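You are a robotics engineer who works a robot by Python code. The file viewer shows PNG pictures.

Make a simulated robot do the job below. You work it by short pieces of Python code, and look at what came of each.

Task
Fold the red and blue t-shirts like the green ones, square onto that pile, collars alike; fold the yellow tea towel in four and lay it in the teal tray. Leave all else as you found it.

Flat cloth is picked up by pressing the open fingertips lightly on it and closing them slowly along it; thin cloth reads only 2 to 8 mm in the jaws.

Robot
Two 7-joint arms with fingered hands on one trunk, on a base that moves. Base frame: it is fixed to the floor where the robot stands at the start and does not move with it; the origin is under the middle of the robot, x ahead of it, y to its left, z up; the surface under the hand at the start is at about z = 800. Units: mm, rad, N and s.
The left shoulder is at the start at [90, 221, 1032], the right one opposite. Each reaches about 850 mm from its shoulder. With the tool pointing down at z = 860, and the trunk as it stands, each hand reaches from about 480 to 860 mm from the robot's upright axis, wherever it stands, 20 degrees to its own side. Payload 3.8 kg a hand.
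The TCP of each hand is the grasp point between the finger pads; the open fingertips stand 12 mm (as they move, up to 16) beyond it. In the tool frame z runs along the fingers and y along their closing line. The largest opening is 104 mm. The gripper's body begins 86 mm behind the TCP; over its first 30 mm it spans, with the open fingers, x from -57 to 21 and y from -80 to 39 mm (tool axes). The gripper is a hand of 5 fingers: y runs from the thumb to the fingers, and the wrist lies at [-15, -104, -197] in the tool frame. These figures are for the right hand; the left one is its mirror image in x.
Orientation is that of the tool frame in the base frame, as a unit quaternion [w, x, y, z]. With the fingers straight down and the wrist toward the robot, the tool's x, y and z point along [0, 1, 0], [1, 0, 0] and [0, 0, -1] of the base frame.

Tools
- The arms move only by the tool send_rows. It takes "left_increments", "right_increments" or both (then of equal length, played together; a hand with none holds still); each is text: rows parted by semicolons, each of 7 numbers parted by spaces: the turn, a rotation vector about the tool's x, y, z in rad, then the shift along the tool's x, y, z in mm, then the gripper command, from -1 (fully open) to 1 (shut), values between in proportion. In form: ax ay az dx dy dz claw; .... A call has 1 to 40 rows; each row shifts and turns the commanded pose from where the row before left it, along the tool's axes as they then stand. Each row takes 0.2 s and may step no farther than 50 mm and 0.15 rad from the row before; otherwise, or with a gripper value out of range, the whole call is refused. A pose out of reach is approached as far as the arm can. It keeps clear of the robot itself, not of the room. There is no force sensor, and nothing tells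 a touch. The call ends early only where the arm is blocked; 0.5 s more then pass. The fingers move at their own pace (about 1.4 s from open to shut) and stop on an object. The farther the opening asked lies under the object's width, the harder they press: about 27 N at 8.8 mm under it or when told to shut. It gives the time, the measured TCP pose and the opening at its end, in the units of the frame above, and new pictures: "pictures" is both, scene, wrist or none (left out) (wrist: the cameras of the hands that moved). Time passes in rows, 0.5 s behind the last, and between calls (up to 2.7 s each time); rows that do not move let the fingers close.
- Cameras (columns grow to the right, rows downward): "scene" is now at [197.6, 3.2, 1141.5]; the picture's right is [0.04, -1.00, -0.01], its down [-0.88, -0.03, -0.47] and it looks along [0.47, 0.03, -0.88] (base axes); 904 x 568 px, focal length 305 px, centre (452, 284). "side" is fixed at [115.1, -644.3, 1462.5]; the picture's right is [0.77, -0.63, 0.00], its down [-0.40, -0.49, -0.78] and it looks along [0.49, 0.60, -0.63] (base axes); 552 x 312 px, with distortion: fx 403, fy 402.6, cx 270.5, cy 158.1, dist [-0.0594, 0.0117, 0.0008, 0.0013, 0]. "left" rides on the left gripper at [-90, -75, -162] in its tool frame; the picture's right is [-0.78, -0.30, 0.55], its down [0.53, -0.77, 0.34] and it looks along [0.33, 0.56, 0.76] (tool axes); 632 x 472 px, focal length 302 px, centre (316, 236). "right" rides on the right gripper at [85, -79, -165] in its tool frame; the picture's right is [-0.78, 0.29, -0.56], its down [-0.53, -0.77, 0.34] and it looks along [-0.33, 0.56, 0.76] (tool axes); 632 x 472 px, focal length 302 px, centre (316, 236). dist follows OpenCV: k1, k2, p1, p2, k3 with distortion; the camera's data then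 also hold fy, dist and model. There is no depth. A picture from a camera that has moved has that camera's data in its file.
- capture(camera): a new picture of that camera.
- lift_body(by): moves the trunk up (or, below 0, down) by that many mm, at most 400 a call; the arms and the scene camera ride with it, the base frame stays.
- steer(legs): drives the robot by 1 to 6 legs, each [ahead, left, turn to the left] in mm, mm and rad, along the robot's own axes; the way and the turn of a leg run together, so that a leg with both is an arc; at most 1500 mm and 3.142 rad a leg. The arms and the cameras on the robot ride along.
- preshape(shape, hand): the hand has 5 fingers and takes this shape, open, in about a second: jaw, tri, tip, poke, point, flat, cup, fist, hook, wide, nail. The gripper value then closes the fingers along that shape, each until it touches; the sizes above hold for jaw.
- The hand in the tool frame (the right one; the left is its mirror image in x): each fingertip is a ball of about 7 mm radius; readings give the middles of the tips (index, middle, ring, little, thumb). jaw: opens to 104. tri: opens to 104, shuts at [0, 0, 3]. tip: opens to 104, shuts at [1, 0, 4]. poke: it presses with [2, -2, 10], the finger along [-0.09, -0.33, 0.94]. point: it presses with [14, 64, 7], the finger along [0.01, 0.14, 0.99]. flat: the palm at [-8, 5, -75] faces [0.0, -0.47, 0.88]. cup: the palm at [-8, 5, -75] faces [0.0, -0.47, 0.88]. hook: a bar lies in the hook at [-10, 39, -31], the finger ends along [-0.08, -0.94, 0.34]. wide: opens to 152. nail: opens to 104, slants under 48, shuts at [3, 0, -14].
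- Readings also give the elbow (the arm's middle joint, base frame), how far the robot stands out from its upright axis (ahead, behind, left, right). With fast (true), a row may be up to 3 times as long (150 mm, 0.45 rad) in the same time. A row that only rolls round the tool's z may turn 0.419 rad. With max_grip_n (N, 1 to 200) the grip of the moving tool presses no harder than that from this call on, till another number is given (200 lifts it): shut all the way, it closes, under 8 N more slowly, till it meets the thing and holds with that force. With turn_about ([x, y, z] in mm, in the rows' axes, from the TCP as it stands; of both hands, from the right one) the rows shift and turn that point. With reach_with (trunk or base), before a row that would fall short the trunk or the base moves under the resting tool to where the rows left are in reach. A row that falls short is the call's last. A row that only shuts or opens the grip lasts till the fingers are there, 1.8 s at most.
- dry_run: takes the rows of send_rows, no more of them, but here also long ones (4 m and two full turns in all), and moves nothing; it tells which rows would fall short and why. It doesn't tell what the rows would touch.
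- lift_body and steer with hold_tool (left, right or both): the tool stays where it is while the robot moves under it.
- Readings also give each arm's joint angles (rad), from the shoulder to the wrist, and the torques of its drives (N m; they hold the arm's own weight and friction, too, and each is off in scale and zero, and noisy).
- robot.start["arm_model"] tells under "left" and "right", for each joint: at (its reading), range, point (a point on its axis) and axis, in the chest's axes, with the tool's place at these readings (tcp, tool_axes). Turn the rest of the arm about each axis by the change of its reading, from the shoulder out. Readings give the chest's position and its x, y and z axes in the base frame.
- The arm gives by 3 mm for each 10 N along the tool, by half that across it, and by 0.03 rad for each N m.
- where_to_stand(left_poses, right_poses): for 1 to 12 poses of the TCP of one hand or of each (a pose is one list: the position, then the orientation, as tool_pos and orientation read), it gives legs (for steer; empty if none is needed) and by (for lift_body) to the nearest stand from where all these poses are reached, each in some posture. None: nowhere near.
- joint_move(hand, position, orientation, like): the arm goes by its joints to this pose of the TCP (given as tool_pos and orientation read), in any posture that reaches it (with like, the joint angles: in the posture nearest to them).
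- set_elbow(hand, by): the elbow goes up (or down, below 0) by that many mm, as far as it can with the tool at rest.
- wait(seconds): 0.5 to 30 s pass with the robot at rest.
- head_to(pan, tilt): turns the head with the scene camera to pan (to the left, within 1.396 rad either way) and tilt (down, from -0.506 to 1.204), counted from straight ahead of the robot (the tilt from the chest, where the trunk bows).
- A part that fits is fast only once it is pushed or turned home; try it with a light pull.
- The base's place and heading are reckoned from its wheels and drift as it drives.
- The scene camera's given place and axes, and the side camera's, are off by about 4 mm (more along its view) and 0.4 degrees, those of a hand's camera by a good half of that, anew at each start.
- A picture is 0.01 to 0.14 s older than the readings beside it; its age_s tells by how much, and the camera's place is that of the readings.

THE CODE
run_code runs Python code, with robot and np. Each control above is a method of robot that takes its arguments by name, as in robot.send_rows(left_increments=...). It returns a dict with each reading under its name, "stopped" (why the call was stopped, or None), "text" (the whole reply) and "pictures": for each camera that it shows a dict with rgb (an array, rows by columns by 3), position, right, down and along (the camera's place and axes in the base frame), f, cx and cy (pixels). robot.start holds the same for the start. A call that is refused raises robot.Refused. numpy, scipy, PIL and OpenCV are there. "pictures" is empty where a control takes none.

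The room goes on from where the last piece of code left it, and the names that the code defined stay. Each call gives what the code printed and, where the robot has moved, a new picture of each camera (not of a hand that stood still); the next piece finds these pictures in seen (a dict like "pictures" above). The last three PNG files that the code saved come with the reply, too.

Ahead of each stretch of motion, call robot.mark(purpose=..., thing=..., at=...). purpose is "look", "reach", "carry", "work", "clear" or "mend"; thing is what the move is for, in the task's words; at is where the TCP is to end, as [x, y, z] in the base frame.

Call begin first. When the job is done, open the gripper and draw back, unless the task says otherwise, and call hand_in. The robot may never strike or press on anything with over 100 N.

Request:
begin()

```text
The code runs in /workdir/runs/start0.
t: 0.0
left_tool_pos: [505.8, 166.9, 1013.3]
left_orientation: [0.005, 0.708, 0.706, 0.0]
left_opening: 103.6
left_shape: jaw
left_fingertips: [[-5.4, 58.4, 2.7], [11.2, 58.1, 4.0], [27.5, 59.7, 0.1], [43.2, 57.2, -18.4], [-0.3, -59.1, 2.8]]
left_joint angles: [1.534, 0.744, -0.614, 2.108, 1.049, -2.009, 0.911]
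left_joint torques: [12.66, 2.42, 6.44, -1.05, -0.57, 0.67, -0.01]
left_elbow: [313.0, 406.0, 983.0]
right_tool_pos: [463.8, -353.1, 981.5]
right_orientation: [0.005, 0.706, 0.708, 0.001]
right_opening: 103.6
right_shape: jaw
right_fingertips: [[5.4, 58.4, 3.6], [-11.1, 59.4, 4.1], [-28.1, 59.5, 0.1], [-43.2, 56.5, -18.5], [0.0, -59.0, 2.0]]
right_joint angles: [0.33, 1.428, 0.511, 2.19, 1.414, -1.557, 0.539]
right_joint torques: [6.06, 11.3, 6.13, -0.51, -0.39, 0.49, 0.17]
right_elbow: [117.1, -512.0, 1006.1]
trunk travel left (down, up): [-125.0, 331.0]
robot x, y, heading: [-1.4, -1.0, -0.001]
stands out: [580.0, 320.0, 480.0, 580.0]
chest position: [52.1, 0.0, 1043.1]
chest axes: [[0.9593, 0.0, -0.2825], [0.0, 1.0, 0.0], [0.2825, 0.0, 0.9593]]
head pan, tilt: [0.038, 0.794]
at 0 s; pictures: scene, right, left, side
```

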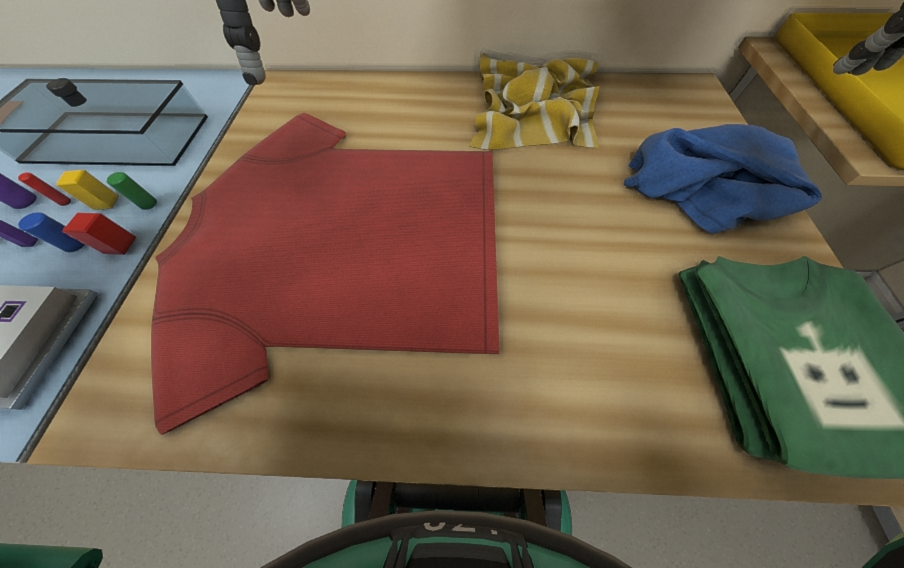

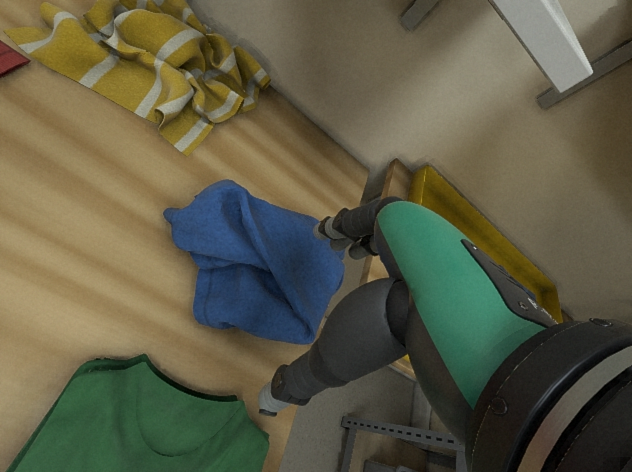

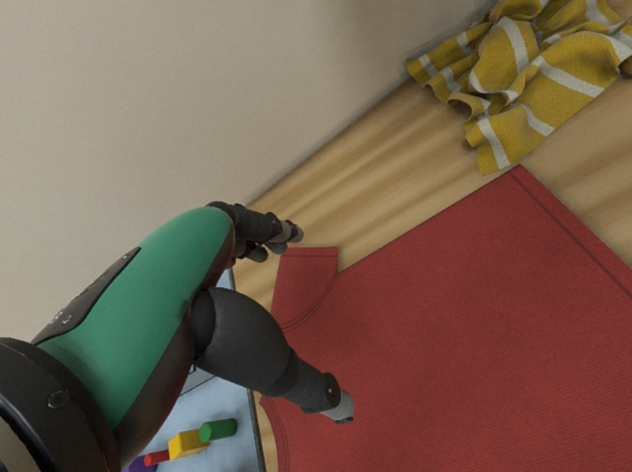

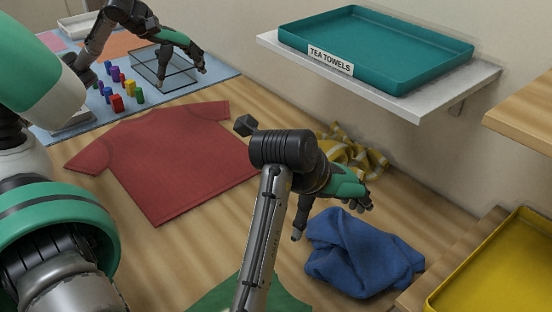

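```python
import numpy as np, cv2
from PIL import Image
s=robot.start
print(s.keys())
print(s['arm_model'])
for k,p in s['pictures'].items():
    print(k,{a:(b if a!='rgb' else b.shape) for a,b in p.items()})
P0=s['pictures']
def save(p,name,sc=2,crop=None):
    im=p['rgb'] if isinstance(p,dict) else p
    if crop: im=im[crop[1]:crop[3],crop[0]:crop[2]]
    im=cv2.resize(im,None,fx=sc,fy=sc,interpolation=cv2.INTER_CUBIC)
    Image.fromarray(im).save(name)
save(P0['scene'],'a.png',2)
save(P0['side'],'b.png',3)
```

```text
dict_keys(['stopped', 'text', 't', 'left_tool_pos', 'left_orientation', 'left_opening', 'left_shape', 'left_fingertips', 'left_joint angles', 'left_joint torques', 'left_elbow', 'right_tool_pos', 'right_orientation', 'right_opening', 'right_shape', 'right_fingertips', 'right_joint angles', 'right_joint torques', 'right_elbow', 'trunk travel left (down, up)', 'robot x, y, heading', 'stands out', 'chest position', 'chest axes', 'head pan, tilt', 'pictures', 'arm_model'])
{'left': {'at': [1.53484, 0.74281, -0.61366, 2.10836, 1.04982, -2.00905, 0.91036], 'range': [[-1.15192, 2.96706], [-0.40143, 2.56563], [-2.56563, 2.56563], [0.03491, 2.51327], [-2.86234, 2.86234], [-2.00713, 2.00713], [-3.00197, 3.00197]], 'point': [[39.6, 152.1, 0.2], [39.6, 221.1, 0.2], [104.1, 280.4, -2.1], [267.0, 406.1, 16.3], [290.2, 342.3, 101.6], [286.3, 183.8, 258.4], [330.6, 183.4, 225.9]], 'axis': [[0.0, -1.0, 0.0], [0.0356, 0.0, 0.9994], [-0.7361, -0.6764, 0.0263], [0.5321, -0.6021, -0.5952], [0.0175, 0.7107, -0.7033], [-0.4694, -0.6152, -0.6334], [-0.8068, 0.0074, 0.5907]], 'slides': [False, False, False, False, False, False, False], 'tcp': [443.2, 167.1, 99.9], 'tool_axes': [[0.0046, 1.0, -0.0062], [0.9574, -0.0026, 0.2889], [0.2888, -0.0072, -0.9573]]}, 'right': {'at': [0.33022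, 1.42716, 0.51191, 2.19074, 1.41354, -1.55648, 0.53896], 'range': [[-1.15192, 2.96706], [-0.40143, 2.56563], [-2.56563, 2.56563], [0.03491, 2.51327], [-2.86234, 2.86234], [-2.00713, 2.00713], [-3.00197, 3.00197]], 'point': [[39.6, -152.0, 0.2], [39.6, -221.1, 0.2], [43.7, -307.8, -11.7], [72.9, -512.1, -17.4], [139.7, -482.8, 63.7], [254.8, -367.3, 215.8], [299.3, -367.4, 183.4]], 'axis': [[0.0, -1.0, 0.0], [-0.9459, 0.0, -0.3245], [0.0465, -0.9897, -0.1354], [-0.7433, -0.1248, 0.6572], [0.5162, 0.518, 0.6821], [0.304, -0.8553, 0.4196], [0.808, -0.0018, -0.5891]], 'slides': [False, False, False, False, False, False, False], 'tcp': [412.1, -352.9, 57.3], 'tool_axes': [[-0.0018, 1.0, -0.0056], [0.9568, 0.0034, 0.2907], [0.2908, -0.0049, -0.9568]]}}
scene {'position': array([ 197.6,    3.2, 1141.5]), 'right': array([ 0.0376, -0.9992, -0.0111]), 'down': array([-0.8816, -0.0279, -0.4713]), 'along': array([ 0.4706,  0.0275, -0.8819]), 'f': 304.9, 'cx': 452.0, 'cy': 284.0, 'age_s': 0.099, 'rgb': (568, 904, 3)}
right {'position': array([ 382.7, -267.1, 1144.8]), 'right': array([ 0.291 , -0.772 ,  0.5651]), 'down': array([-0.7679, -0.5408, -0.3433]), 'along': array([ 0.5707, -0.3341, -0.7501]), 'f': 302.1, 'cx': 316.0, 'cy': 236.0, 'age_s': 0.103, 'rgb': (472, 632, 3)}
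left {'position': array([ 430.1,   78.2, 1175.5]), 'right': array([-0.2955, -0.7839, -0.546 ]), 'down': array([-0.7719,  0.5326, -0.3471]), 'along': array([ 0.563 ,  0.3189, -0.7625]), 'f': 302.1, 'cx': 316.0, 'cy': 236.0, 'age_s': 0.095, 'rgb': (472, 632, 3)}
side {'position': array([ 115.1, -644.3, 1462.5]), 'right': array([ 0.7734, -0.6339,  0.    ]), 'down': array([-0.3984, -0.4861, -0.7778]), 'along': array([ 0.493 ,  0.6016, -0.6285]), 'f': 403.0, 'cx': 270.5, 'cy': 158.1, 'fy': 402.6, 'dist': array([-0.0594,  0.0117,  0.0008,  0.0013,  0.    ]), 'model': 'radial', 'age_s': 0.108, 'rgb': (312, 552, 3)}
at 0 s; pictures: a.png, b.png
```

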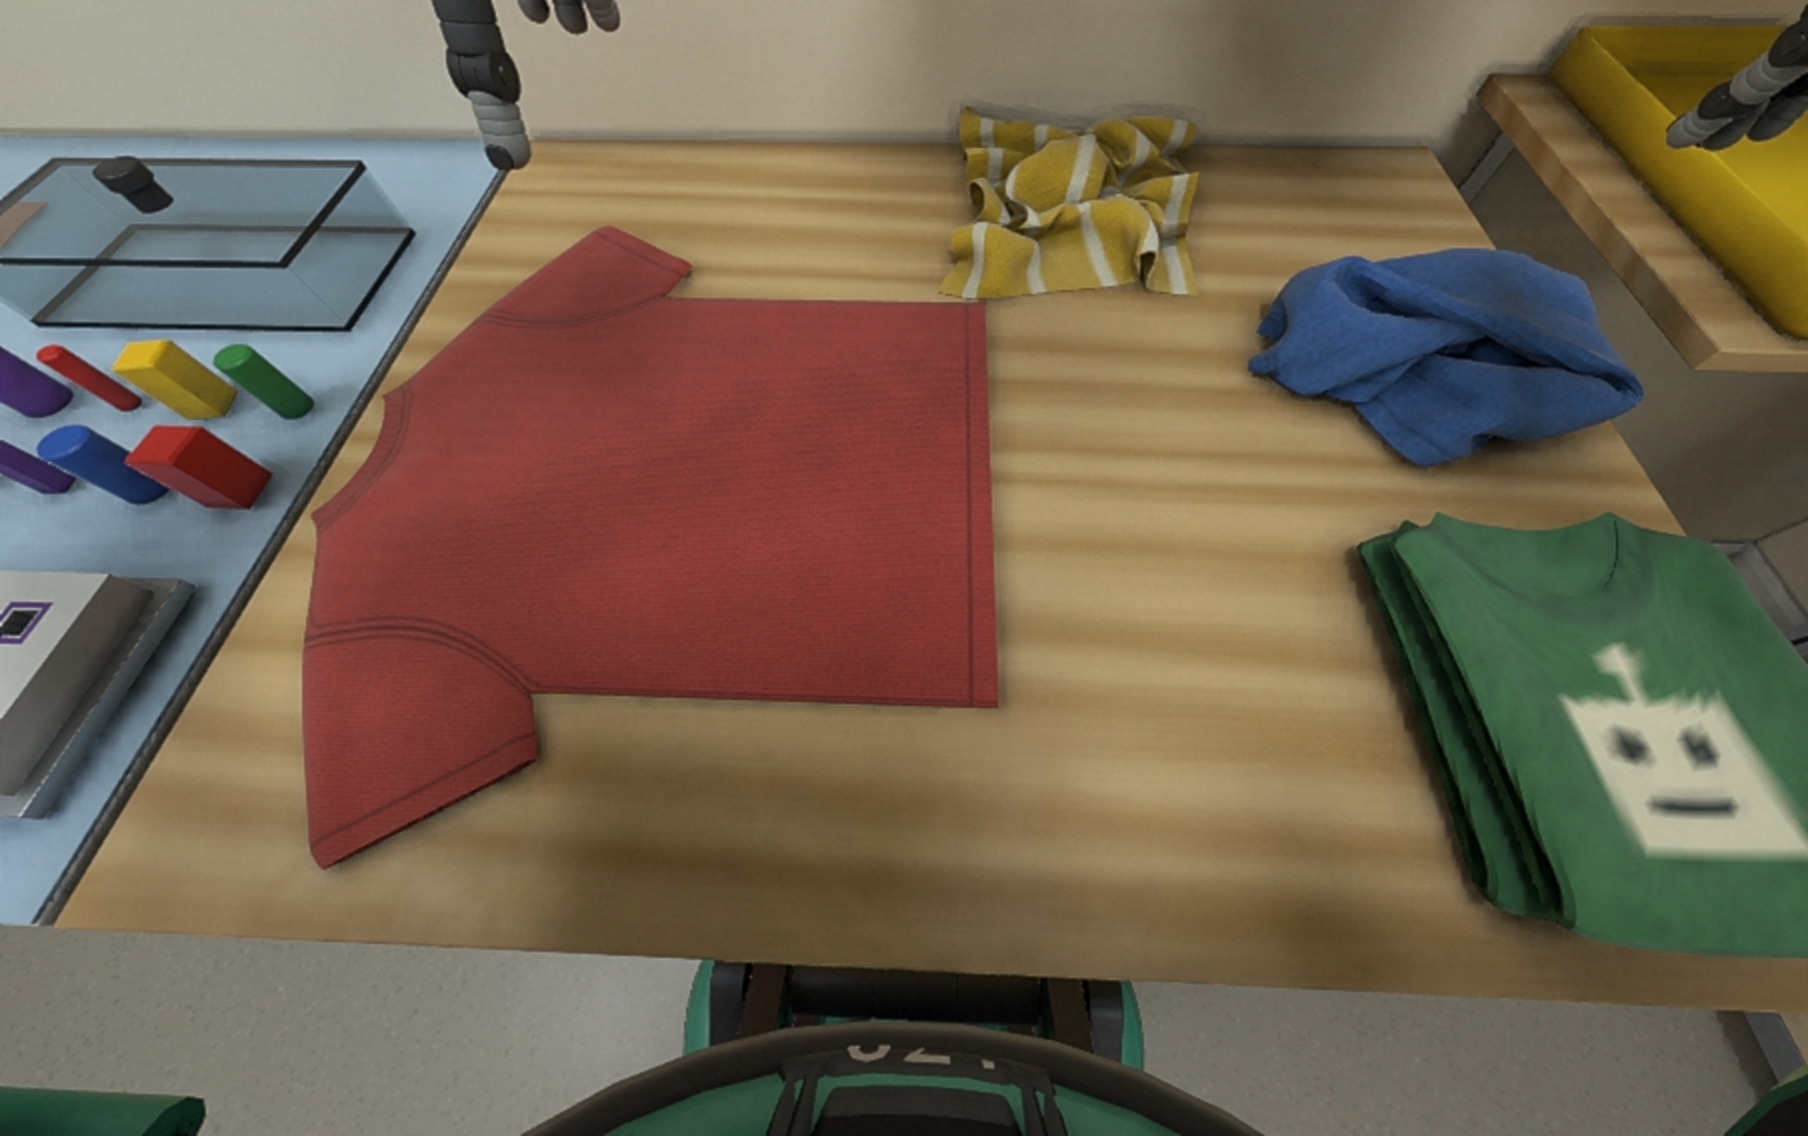

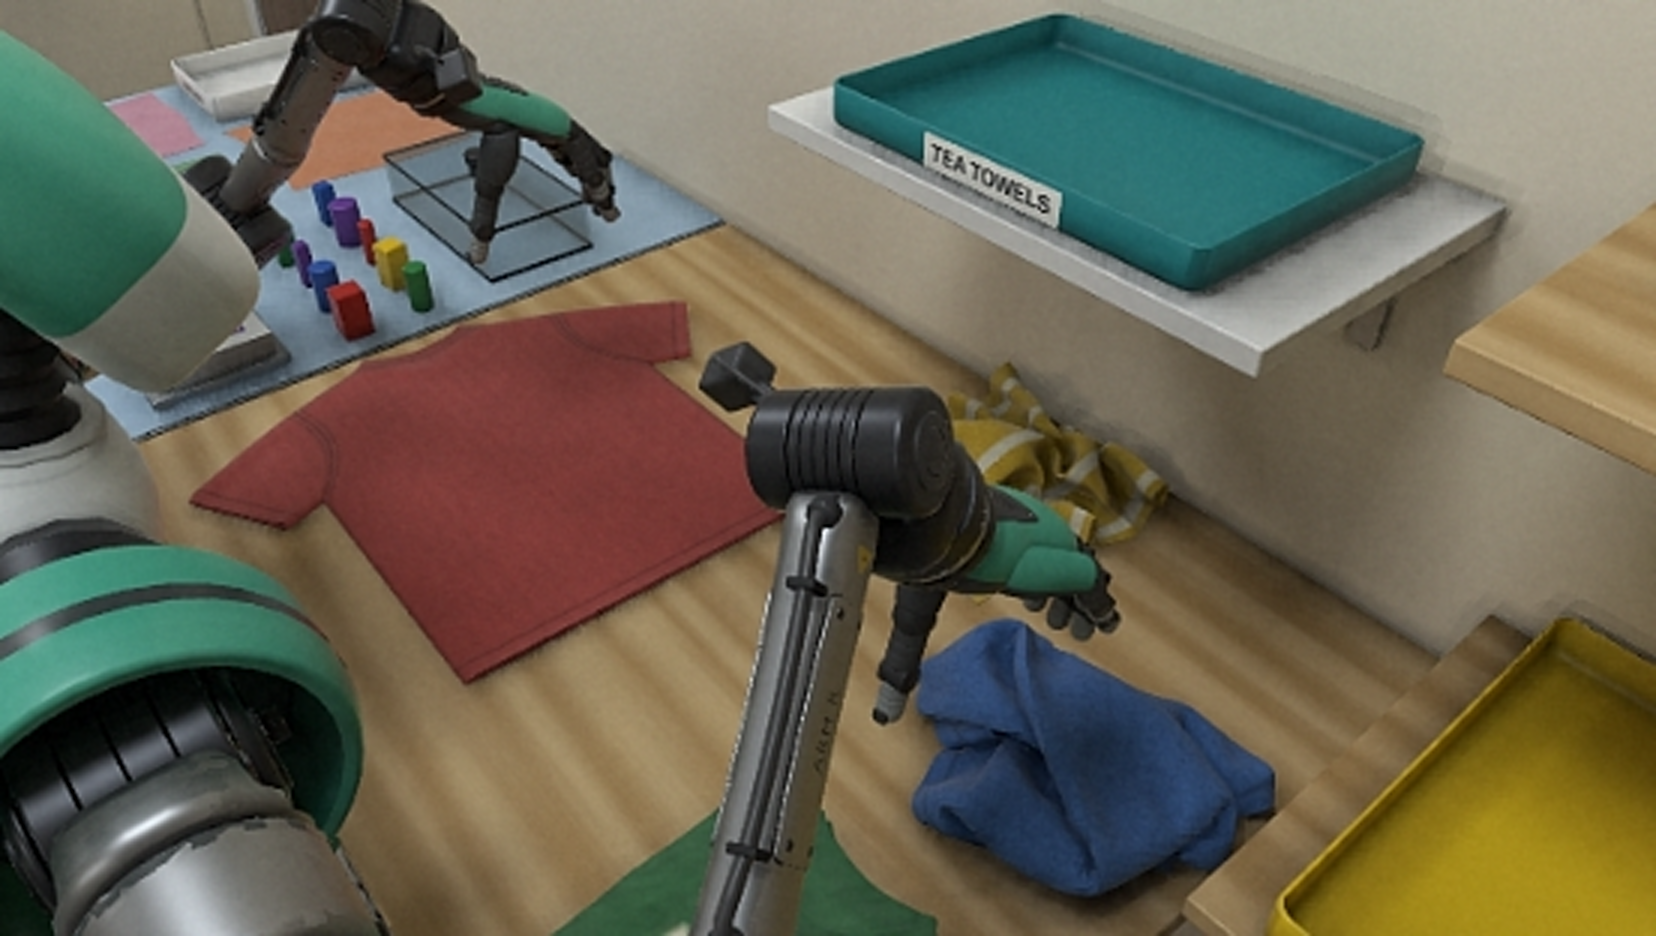

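```python
def ray(p,u,v):
    if 'dist' in p:
        K=np.array([[p['f'],0,p['cx']],[0,p['fy'],p['cy']],[0,0,1.]])
        xy=cv2.undistortPoints(np.array([[[u,v]]],float),K,np.array(p['dist'],float))[0,0]
    else: xy=[(u-p['cx'])/p['f'],(v-p['cy'])/p['f']]
    return np.array(p['right'])*xy[0]+np.array(p['down'])*xy[1]+np.array(p['along'])
def bp(p,u,v,z=800):
    d=ray(p,u,v); o=np.array(p['position']); return o+d*(z-o[2])/d[2]
def proj(p,X):
    X=np.asarray(X,float); d=X-np.array(p['position'])
    w=d@np.array(p['along']); x=d@np.array(p['right'])/w; y=d@np.array(p['down'])/w
    fy=p.get('fy',p['f'])
    if 'dist' in p:
        k1,k2,p1,p2,k3=p['dist']; r2=x*x+y*y; c=1+k1*r2+k2*r2*r2+k3*r2**3
        x,y=x*c+2*p1*x*y+p2*(r2+2*x*x), y*c+p1*(r2+2*y*y)+2*p2*x*y
    u=p['f']*x+p['cx']; v=fy*y+p['cy']
    u=np.where(w>1,u,-1e4)
    return np.stack([u,v],-1)
def tri(*obs):
    A=np.zeros((3,3));b=np.zeros(3)
    for p,u,v in obs:
        d=ray(p,u,v);d/=np.linalg.norm(d);M=np.eye(3)-np.outer(d,d);A+=M;b+=M@np.array(p['position'])
    X=np.linalg.solve(A,b)
    return X.round(1),[ (proj(p,X)-[u,v]).round(1) for p,u,v in obs]
def top(p,name,z=800,xr=(100,850),yr=(-750,600),sc=1.2,grid=50):
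    xs=xr[1]-np.arange(int((xr[1]-xr[0])*sc))/sc; ys=yr[1]-np.arange(int((yr[1]-yr[0])*sc))/sc
    X,Y=np.meshgrid(xs,ys,indexing='ij')
    uv=proj(p,np.stack([X,Y,np.full_like(X,z)],-1)).astype(np.float32)
    im=cv2.remap(p['rgb'],uv[...,0],uv[...,1],cv2.INTER_CUBIC)
    ov=im.copy()
    if grid:
        for x in range(int(np.ceil(xr[0]/grid))*grid,xr[1]+1,grid):
            r=int((xr[1]-x)*sc); cv2.line(ov,(0,r),(im.shape[1],r),(255,255,255),1)
        for y in range(int(np.ceil(yr[0]/grid))*grid,yr[1]+1,grid):
            c=int((yr[1]-y)*sc); cv2.line(ov,(c,0),(c,im.shape[0]),(255,255,255),1)
        im=cv2.addWeighted(im,0.78,ov,0.22,0)
        for x in range(int(np.ceil(xr[0]/grid))*grid,xr[1]+1,grid):
            r=int((xr[1]-x)*sc); cv2.putText(im,str(x),(2,r-2),0,0.42,(0,255,255),1)
        for y in range(int(np.ceil(yr[0]/grid))*grid,yr[1]+1,grid):
            c=int((yr[1]-y)*sc); cv2.putText(im,str(y),(c-14,12),0,0.42,(0,255,255),1)
    if name: Image.fromarray(im).save(name)
    return im
top(P0['scene'],'a.png'); top(P0['side'],'b.png'); top(P0['right'],'c.png')
S=P0['scene'];D=P0['side']
print(tri((S,498.5,353),(D,468/3,682/3)))
print(tri((S,162,433),(D,191/3,499/3)))
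print(tri((S,345,134),(D,690/3,358/3),(P0['left'],338,247)))
print(tri((S,492.5,152),(P0['left'],520,165),(P0['right'],30,62)))
```

```text
(array([290.8, -41.4, 804.5]), [array([0. , 0.9]), array([ 0.3, -0.3])])
(array([198.3, 299.8, 802.9]), [array([-0.4,  0.6]), array([ 0.2, -0. ])])
(array([660.2, 206.3, 804.4]), [array([0.5, 0.9]), array([ 0.9, -1.2]), array([0.8, 2. ])])
(array([620.7, -42. , 802.8]), [array([-0.7,  1.8]), array([2.5, 1. ]), array([ 2.4, -4.2])])
at 0 s; pictures: a.png, b.png, c.png
```

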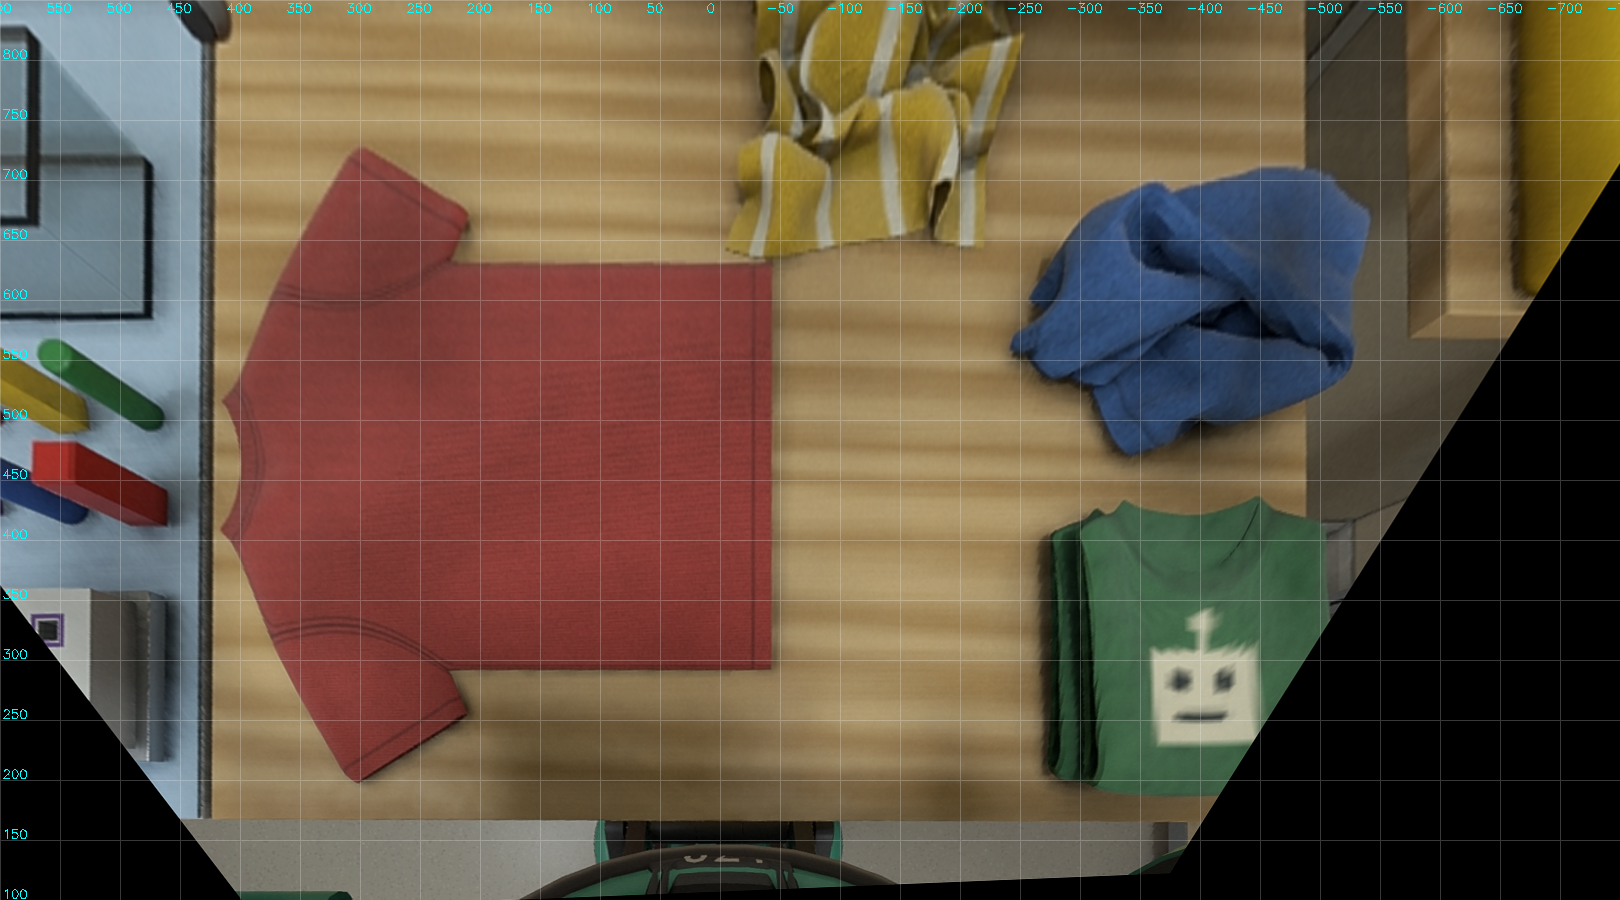

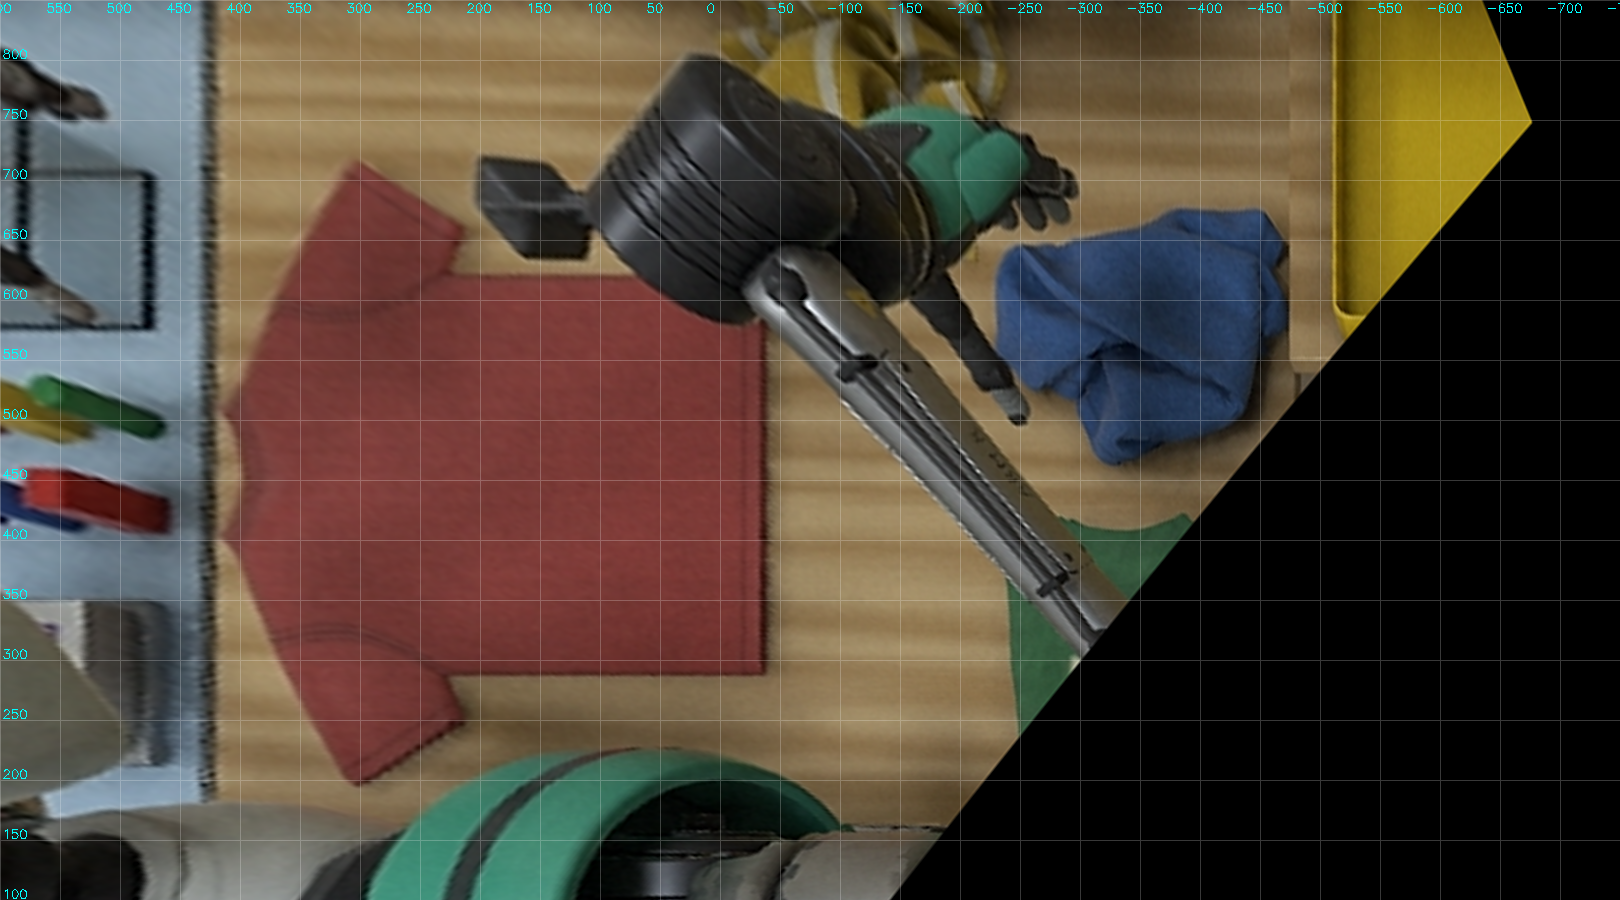

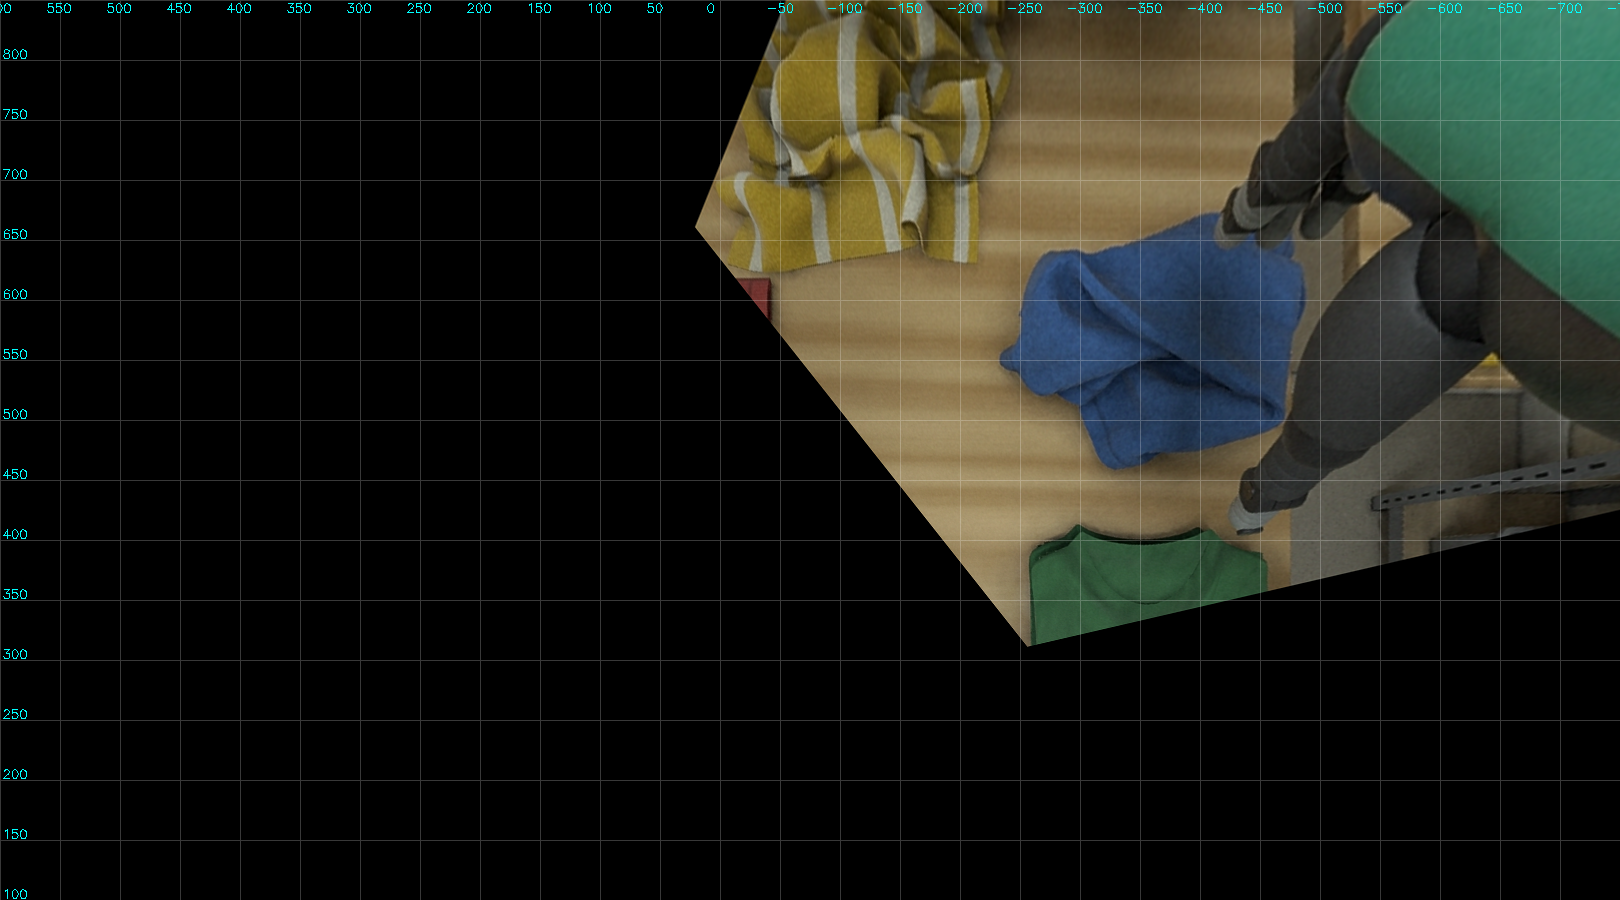

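```python
robot.mark(purpose='look',thing='pile of green t-shirts',at=[464,-353,981])
r=robot.head_to(pan=-0.75,tilt=0.75)
print(r['text'])
S1=r['pictures']['scene']
save(S1,'a.png',2)
top(S1,'b.png',z=835,xr=(120,500),yr=(-550,-180),sc=2.5)
```

```text
t: 1.5
left_tool_pos: [505.8, 166.9, 1013.3]
left_orientation: [0.005, 0.708, 0.706, 0.0]
left_opening: 103.6
left_shape: jaw
left_fingertips: [[-5.4, 58.4, 2.7], [11.2, 58.1, 4.0], [27.5, 59.7, 0.1], [43.2, 57.2, -18.4], [-0.3, -59.1, 2.8]]
left_joint angles: [1.534, 0.744, -0.614, 2.108, 1.049, -2.009, 0.911]
left_joint torques: [13.0, 2.53, 6.22, -1.22, -0.51, 0.66, 0.07]
left_elbow: [313.0, 406.0, 983.0]
right_tool_pos: [463.8, -353.1, 981.5]
right_orientation: [0.005, 0.706, 0.708, 0.001]
right_opening: 103.6
right_shape: jaw
right_fingertips: [[5.4, 58.4, 3.6], [-11.1, 59.4, 4.1], [-28.1, 59.5, 0.1], [-43.2, 56.5, -18.5], [0.0, -59.0, 2.0]]
right_joint angles: [0.33, 1.428, 0.511, 2.19, 1.414, -1.557, 0.539]
right_joint torques: [6.1, 11.37, 6.0, -0.48, -0.36, 0.49, 0.17]
right_elbow: [117.1, -512.0, 1006.1]
trunk travel left (down, up): [-125.0, 331.0]
robot x, y, heading: [-1.4, -1.0, -0.001]
stands out: [580.0, 320.0, 480.0, 580.0]
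chest position: [52.0, -0.1, 1043.1]
chest axes: [[0.9593, 0.0, -0.2825], [0.0, 1.0, 0.0001], [0.2825, -0.0001, 0.9593]]
head pan, tilt: [-0.749, 0.75]
at 2 s; pictures: scene, side, a.png, b.png
```

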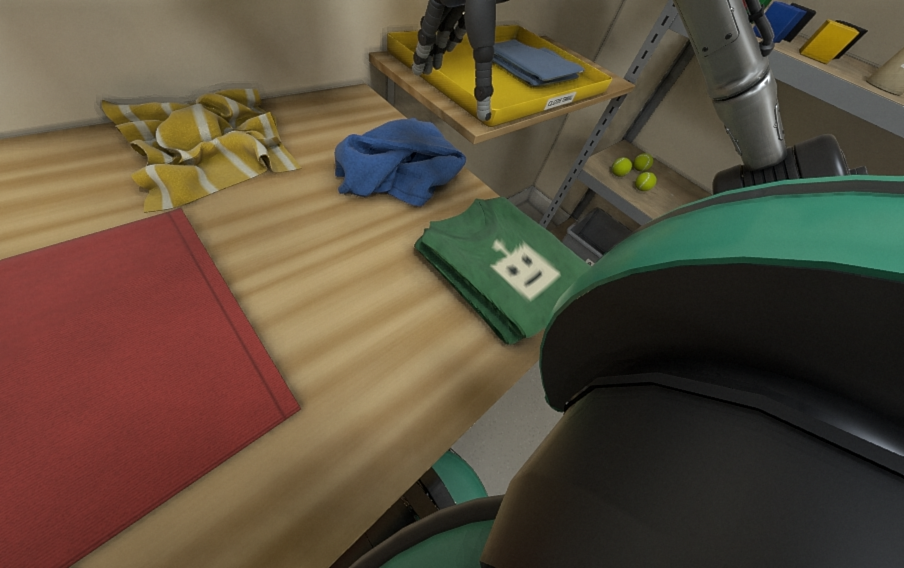

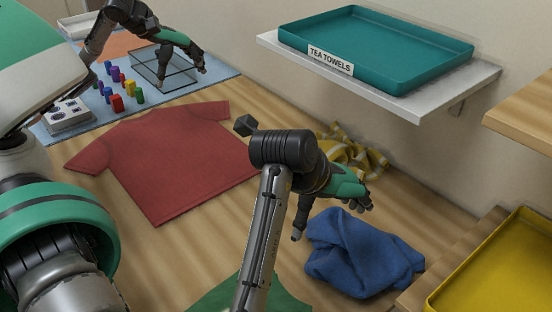

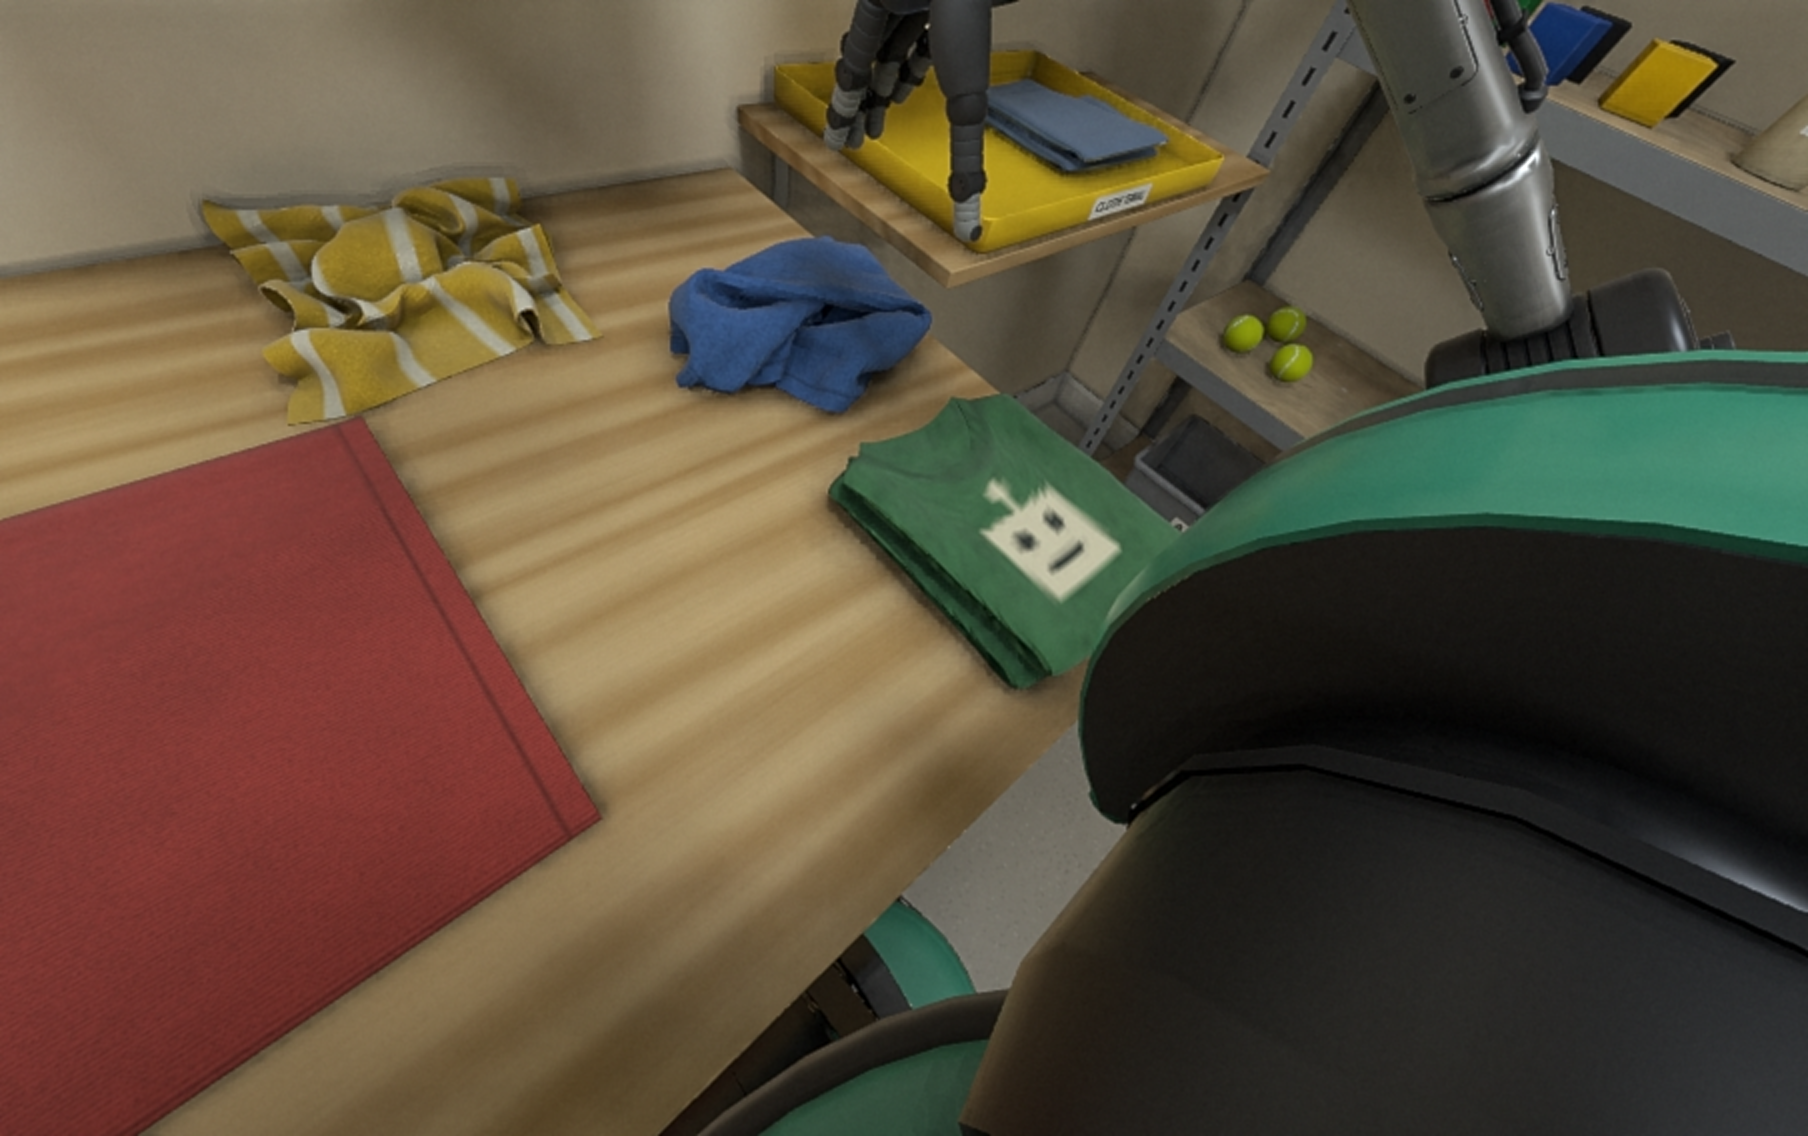

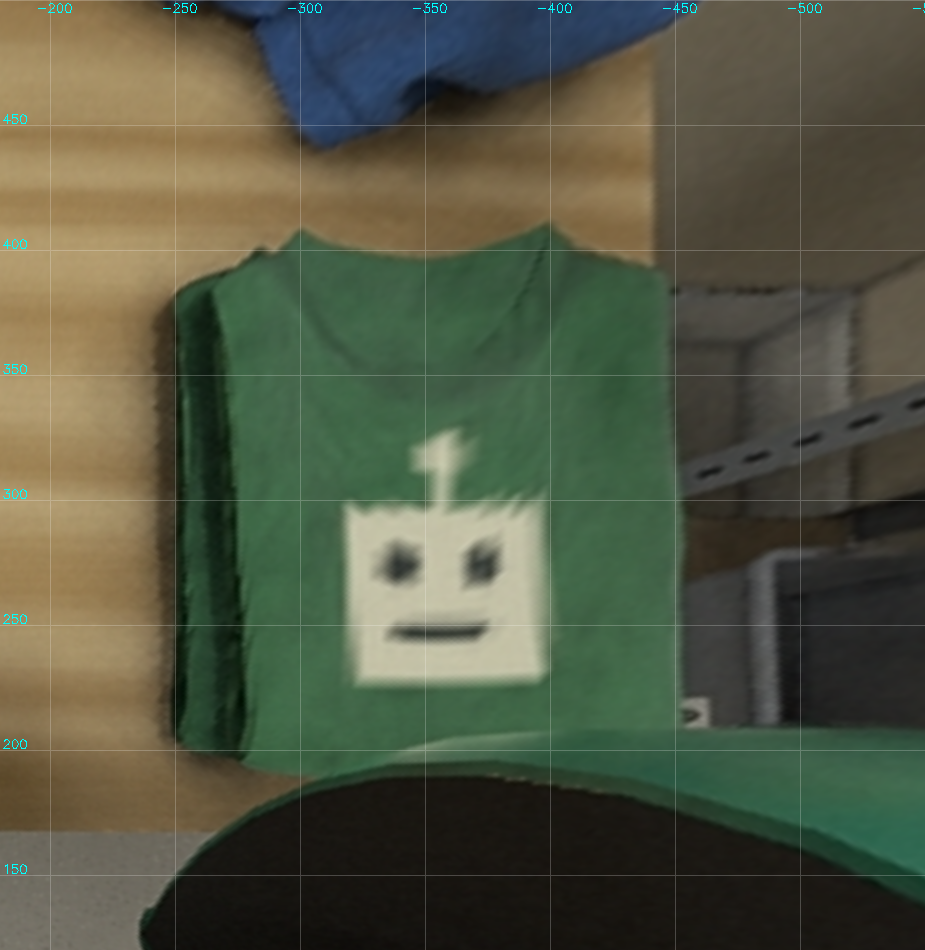

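```python
save(S,'a.png',5,crop=(660,240,904,490))
save(S1,'b.png',6,crop=(400,185,610,355))
save(P0['right'],'c.png',4,crop=(0,330,300,472))
R0=P0['right']
print('collar L',tri((S,719,257),(S1,430.5,222),(R0,146,353)))
print('collar R',tri((S,806,256.5),(S1,476,198.5),(R0,237,396)))
print('print corners',tri((S,824,427),(S1,530.5,300)), tri((S,781,348),(S1,490,265)))
print('shelf right corner',tri((S,849,184),(S1,475,142)), tri((S,849,184),(D,1186/3,925/3)))
print('table back', bp(S,717,73,801), bp(S,255,70,801), bp(D,725/3,223/3,801), bp(D,1440/3,660/3,801))
```

```text
collar L (array([ 407.3, -297.7,  836.7]), [array([-2.3, -0.9]), array([-1.3, -0.9]), array([0.4, 5.3])])
collar R (array([ 403.7, -385.7,  846.4]), [array([-2.4, -0.5]), array([-1.5, -0.6]), array([1.2, 5. ])])
print corners (array([ 224.1, -310.1,  851. ]), [array([-0. ,  0.3]), array([-0.1, -0.2])]) (array([ 292.5, -304.7,  852.1]), [array([-0.1,  0.2]), array([-0. , -0.1])])
shelf right corner (array([ 518.5, -498.6,  847. ]), [array([-0.1,  0. ]), array([-0. , -0.1])]) (array([ 512. , -496. ,  846.3]), [array([0.1, 4.1]), array([ 1.4, -2.8])])
table back [ 868.11277008 -491.61730061  801.        ] [864.32747496 436.81103731 801.        ] [853.99520501 418.23335976 801.        ] [ 855.2336986  -475.40516606  801.        ]
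at 2 s; pictures: a.png, b.png, c.png
```

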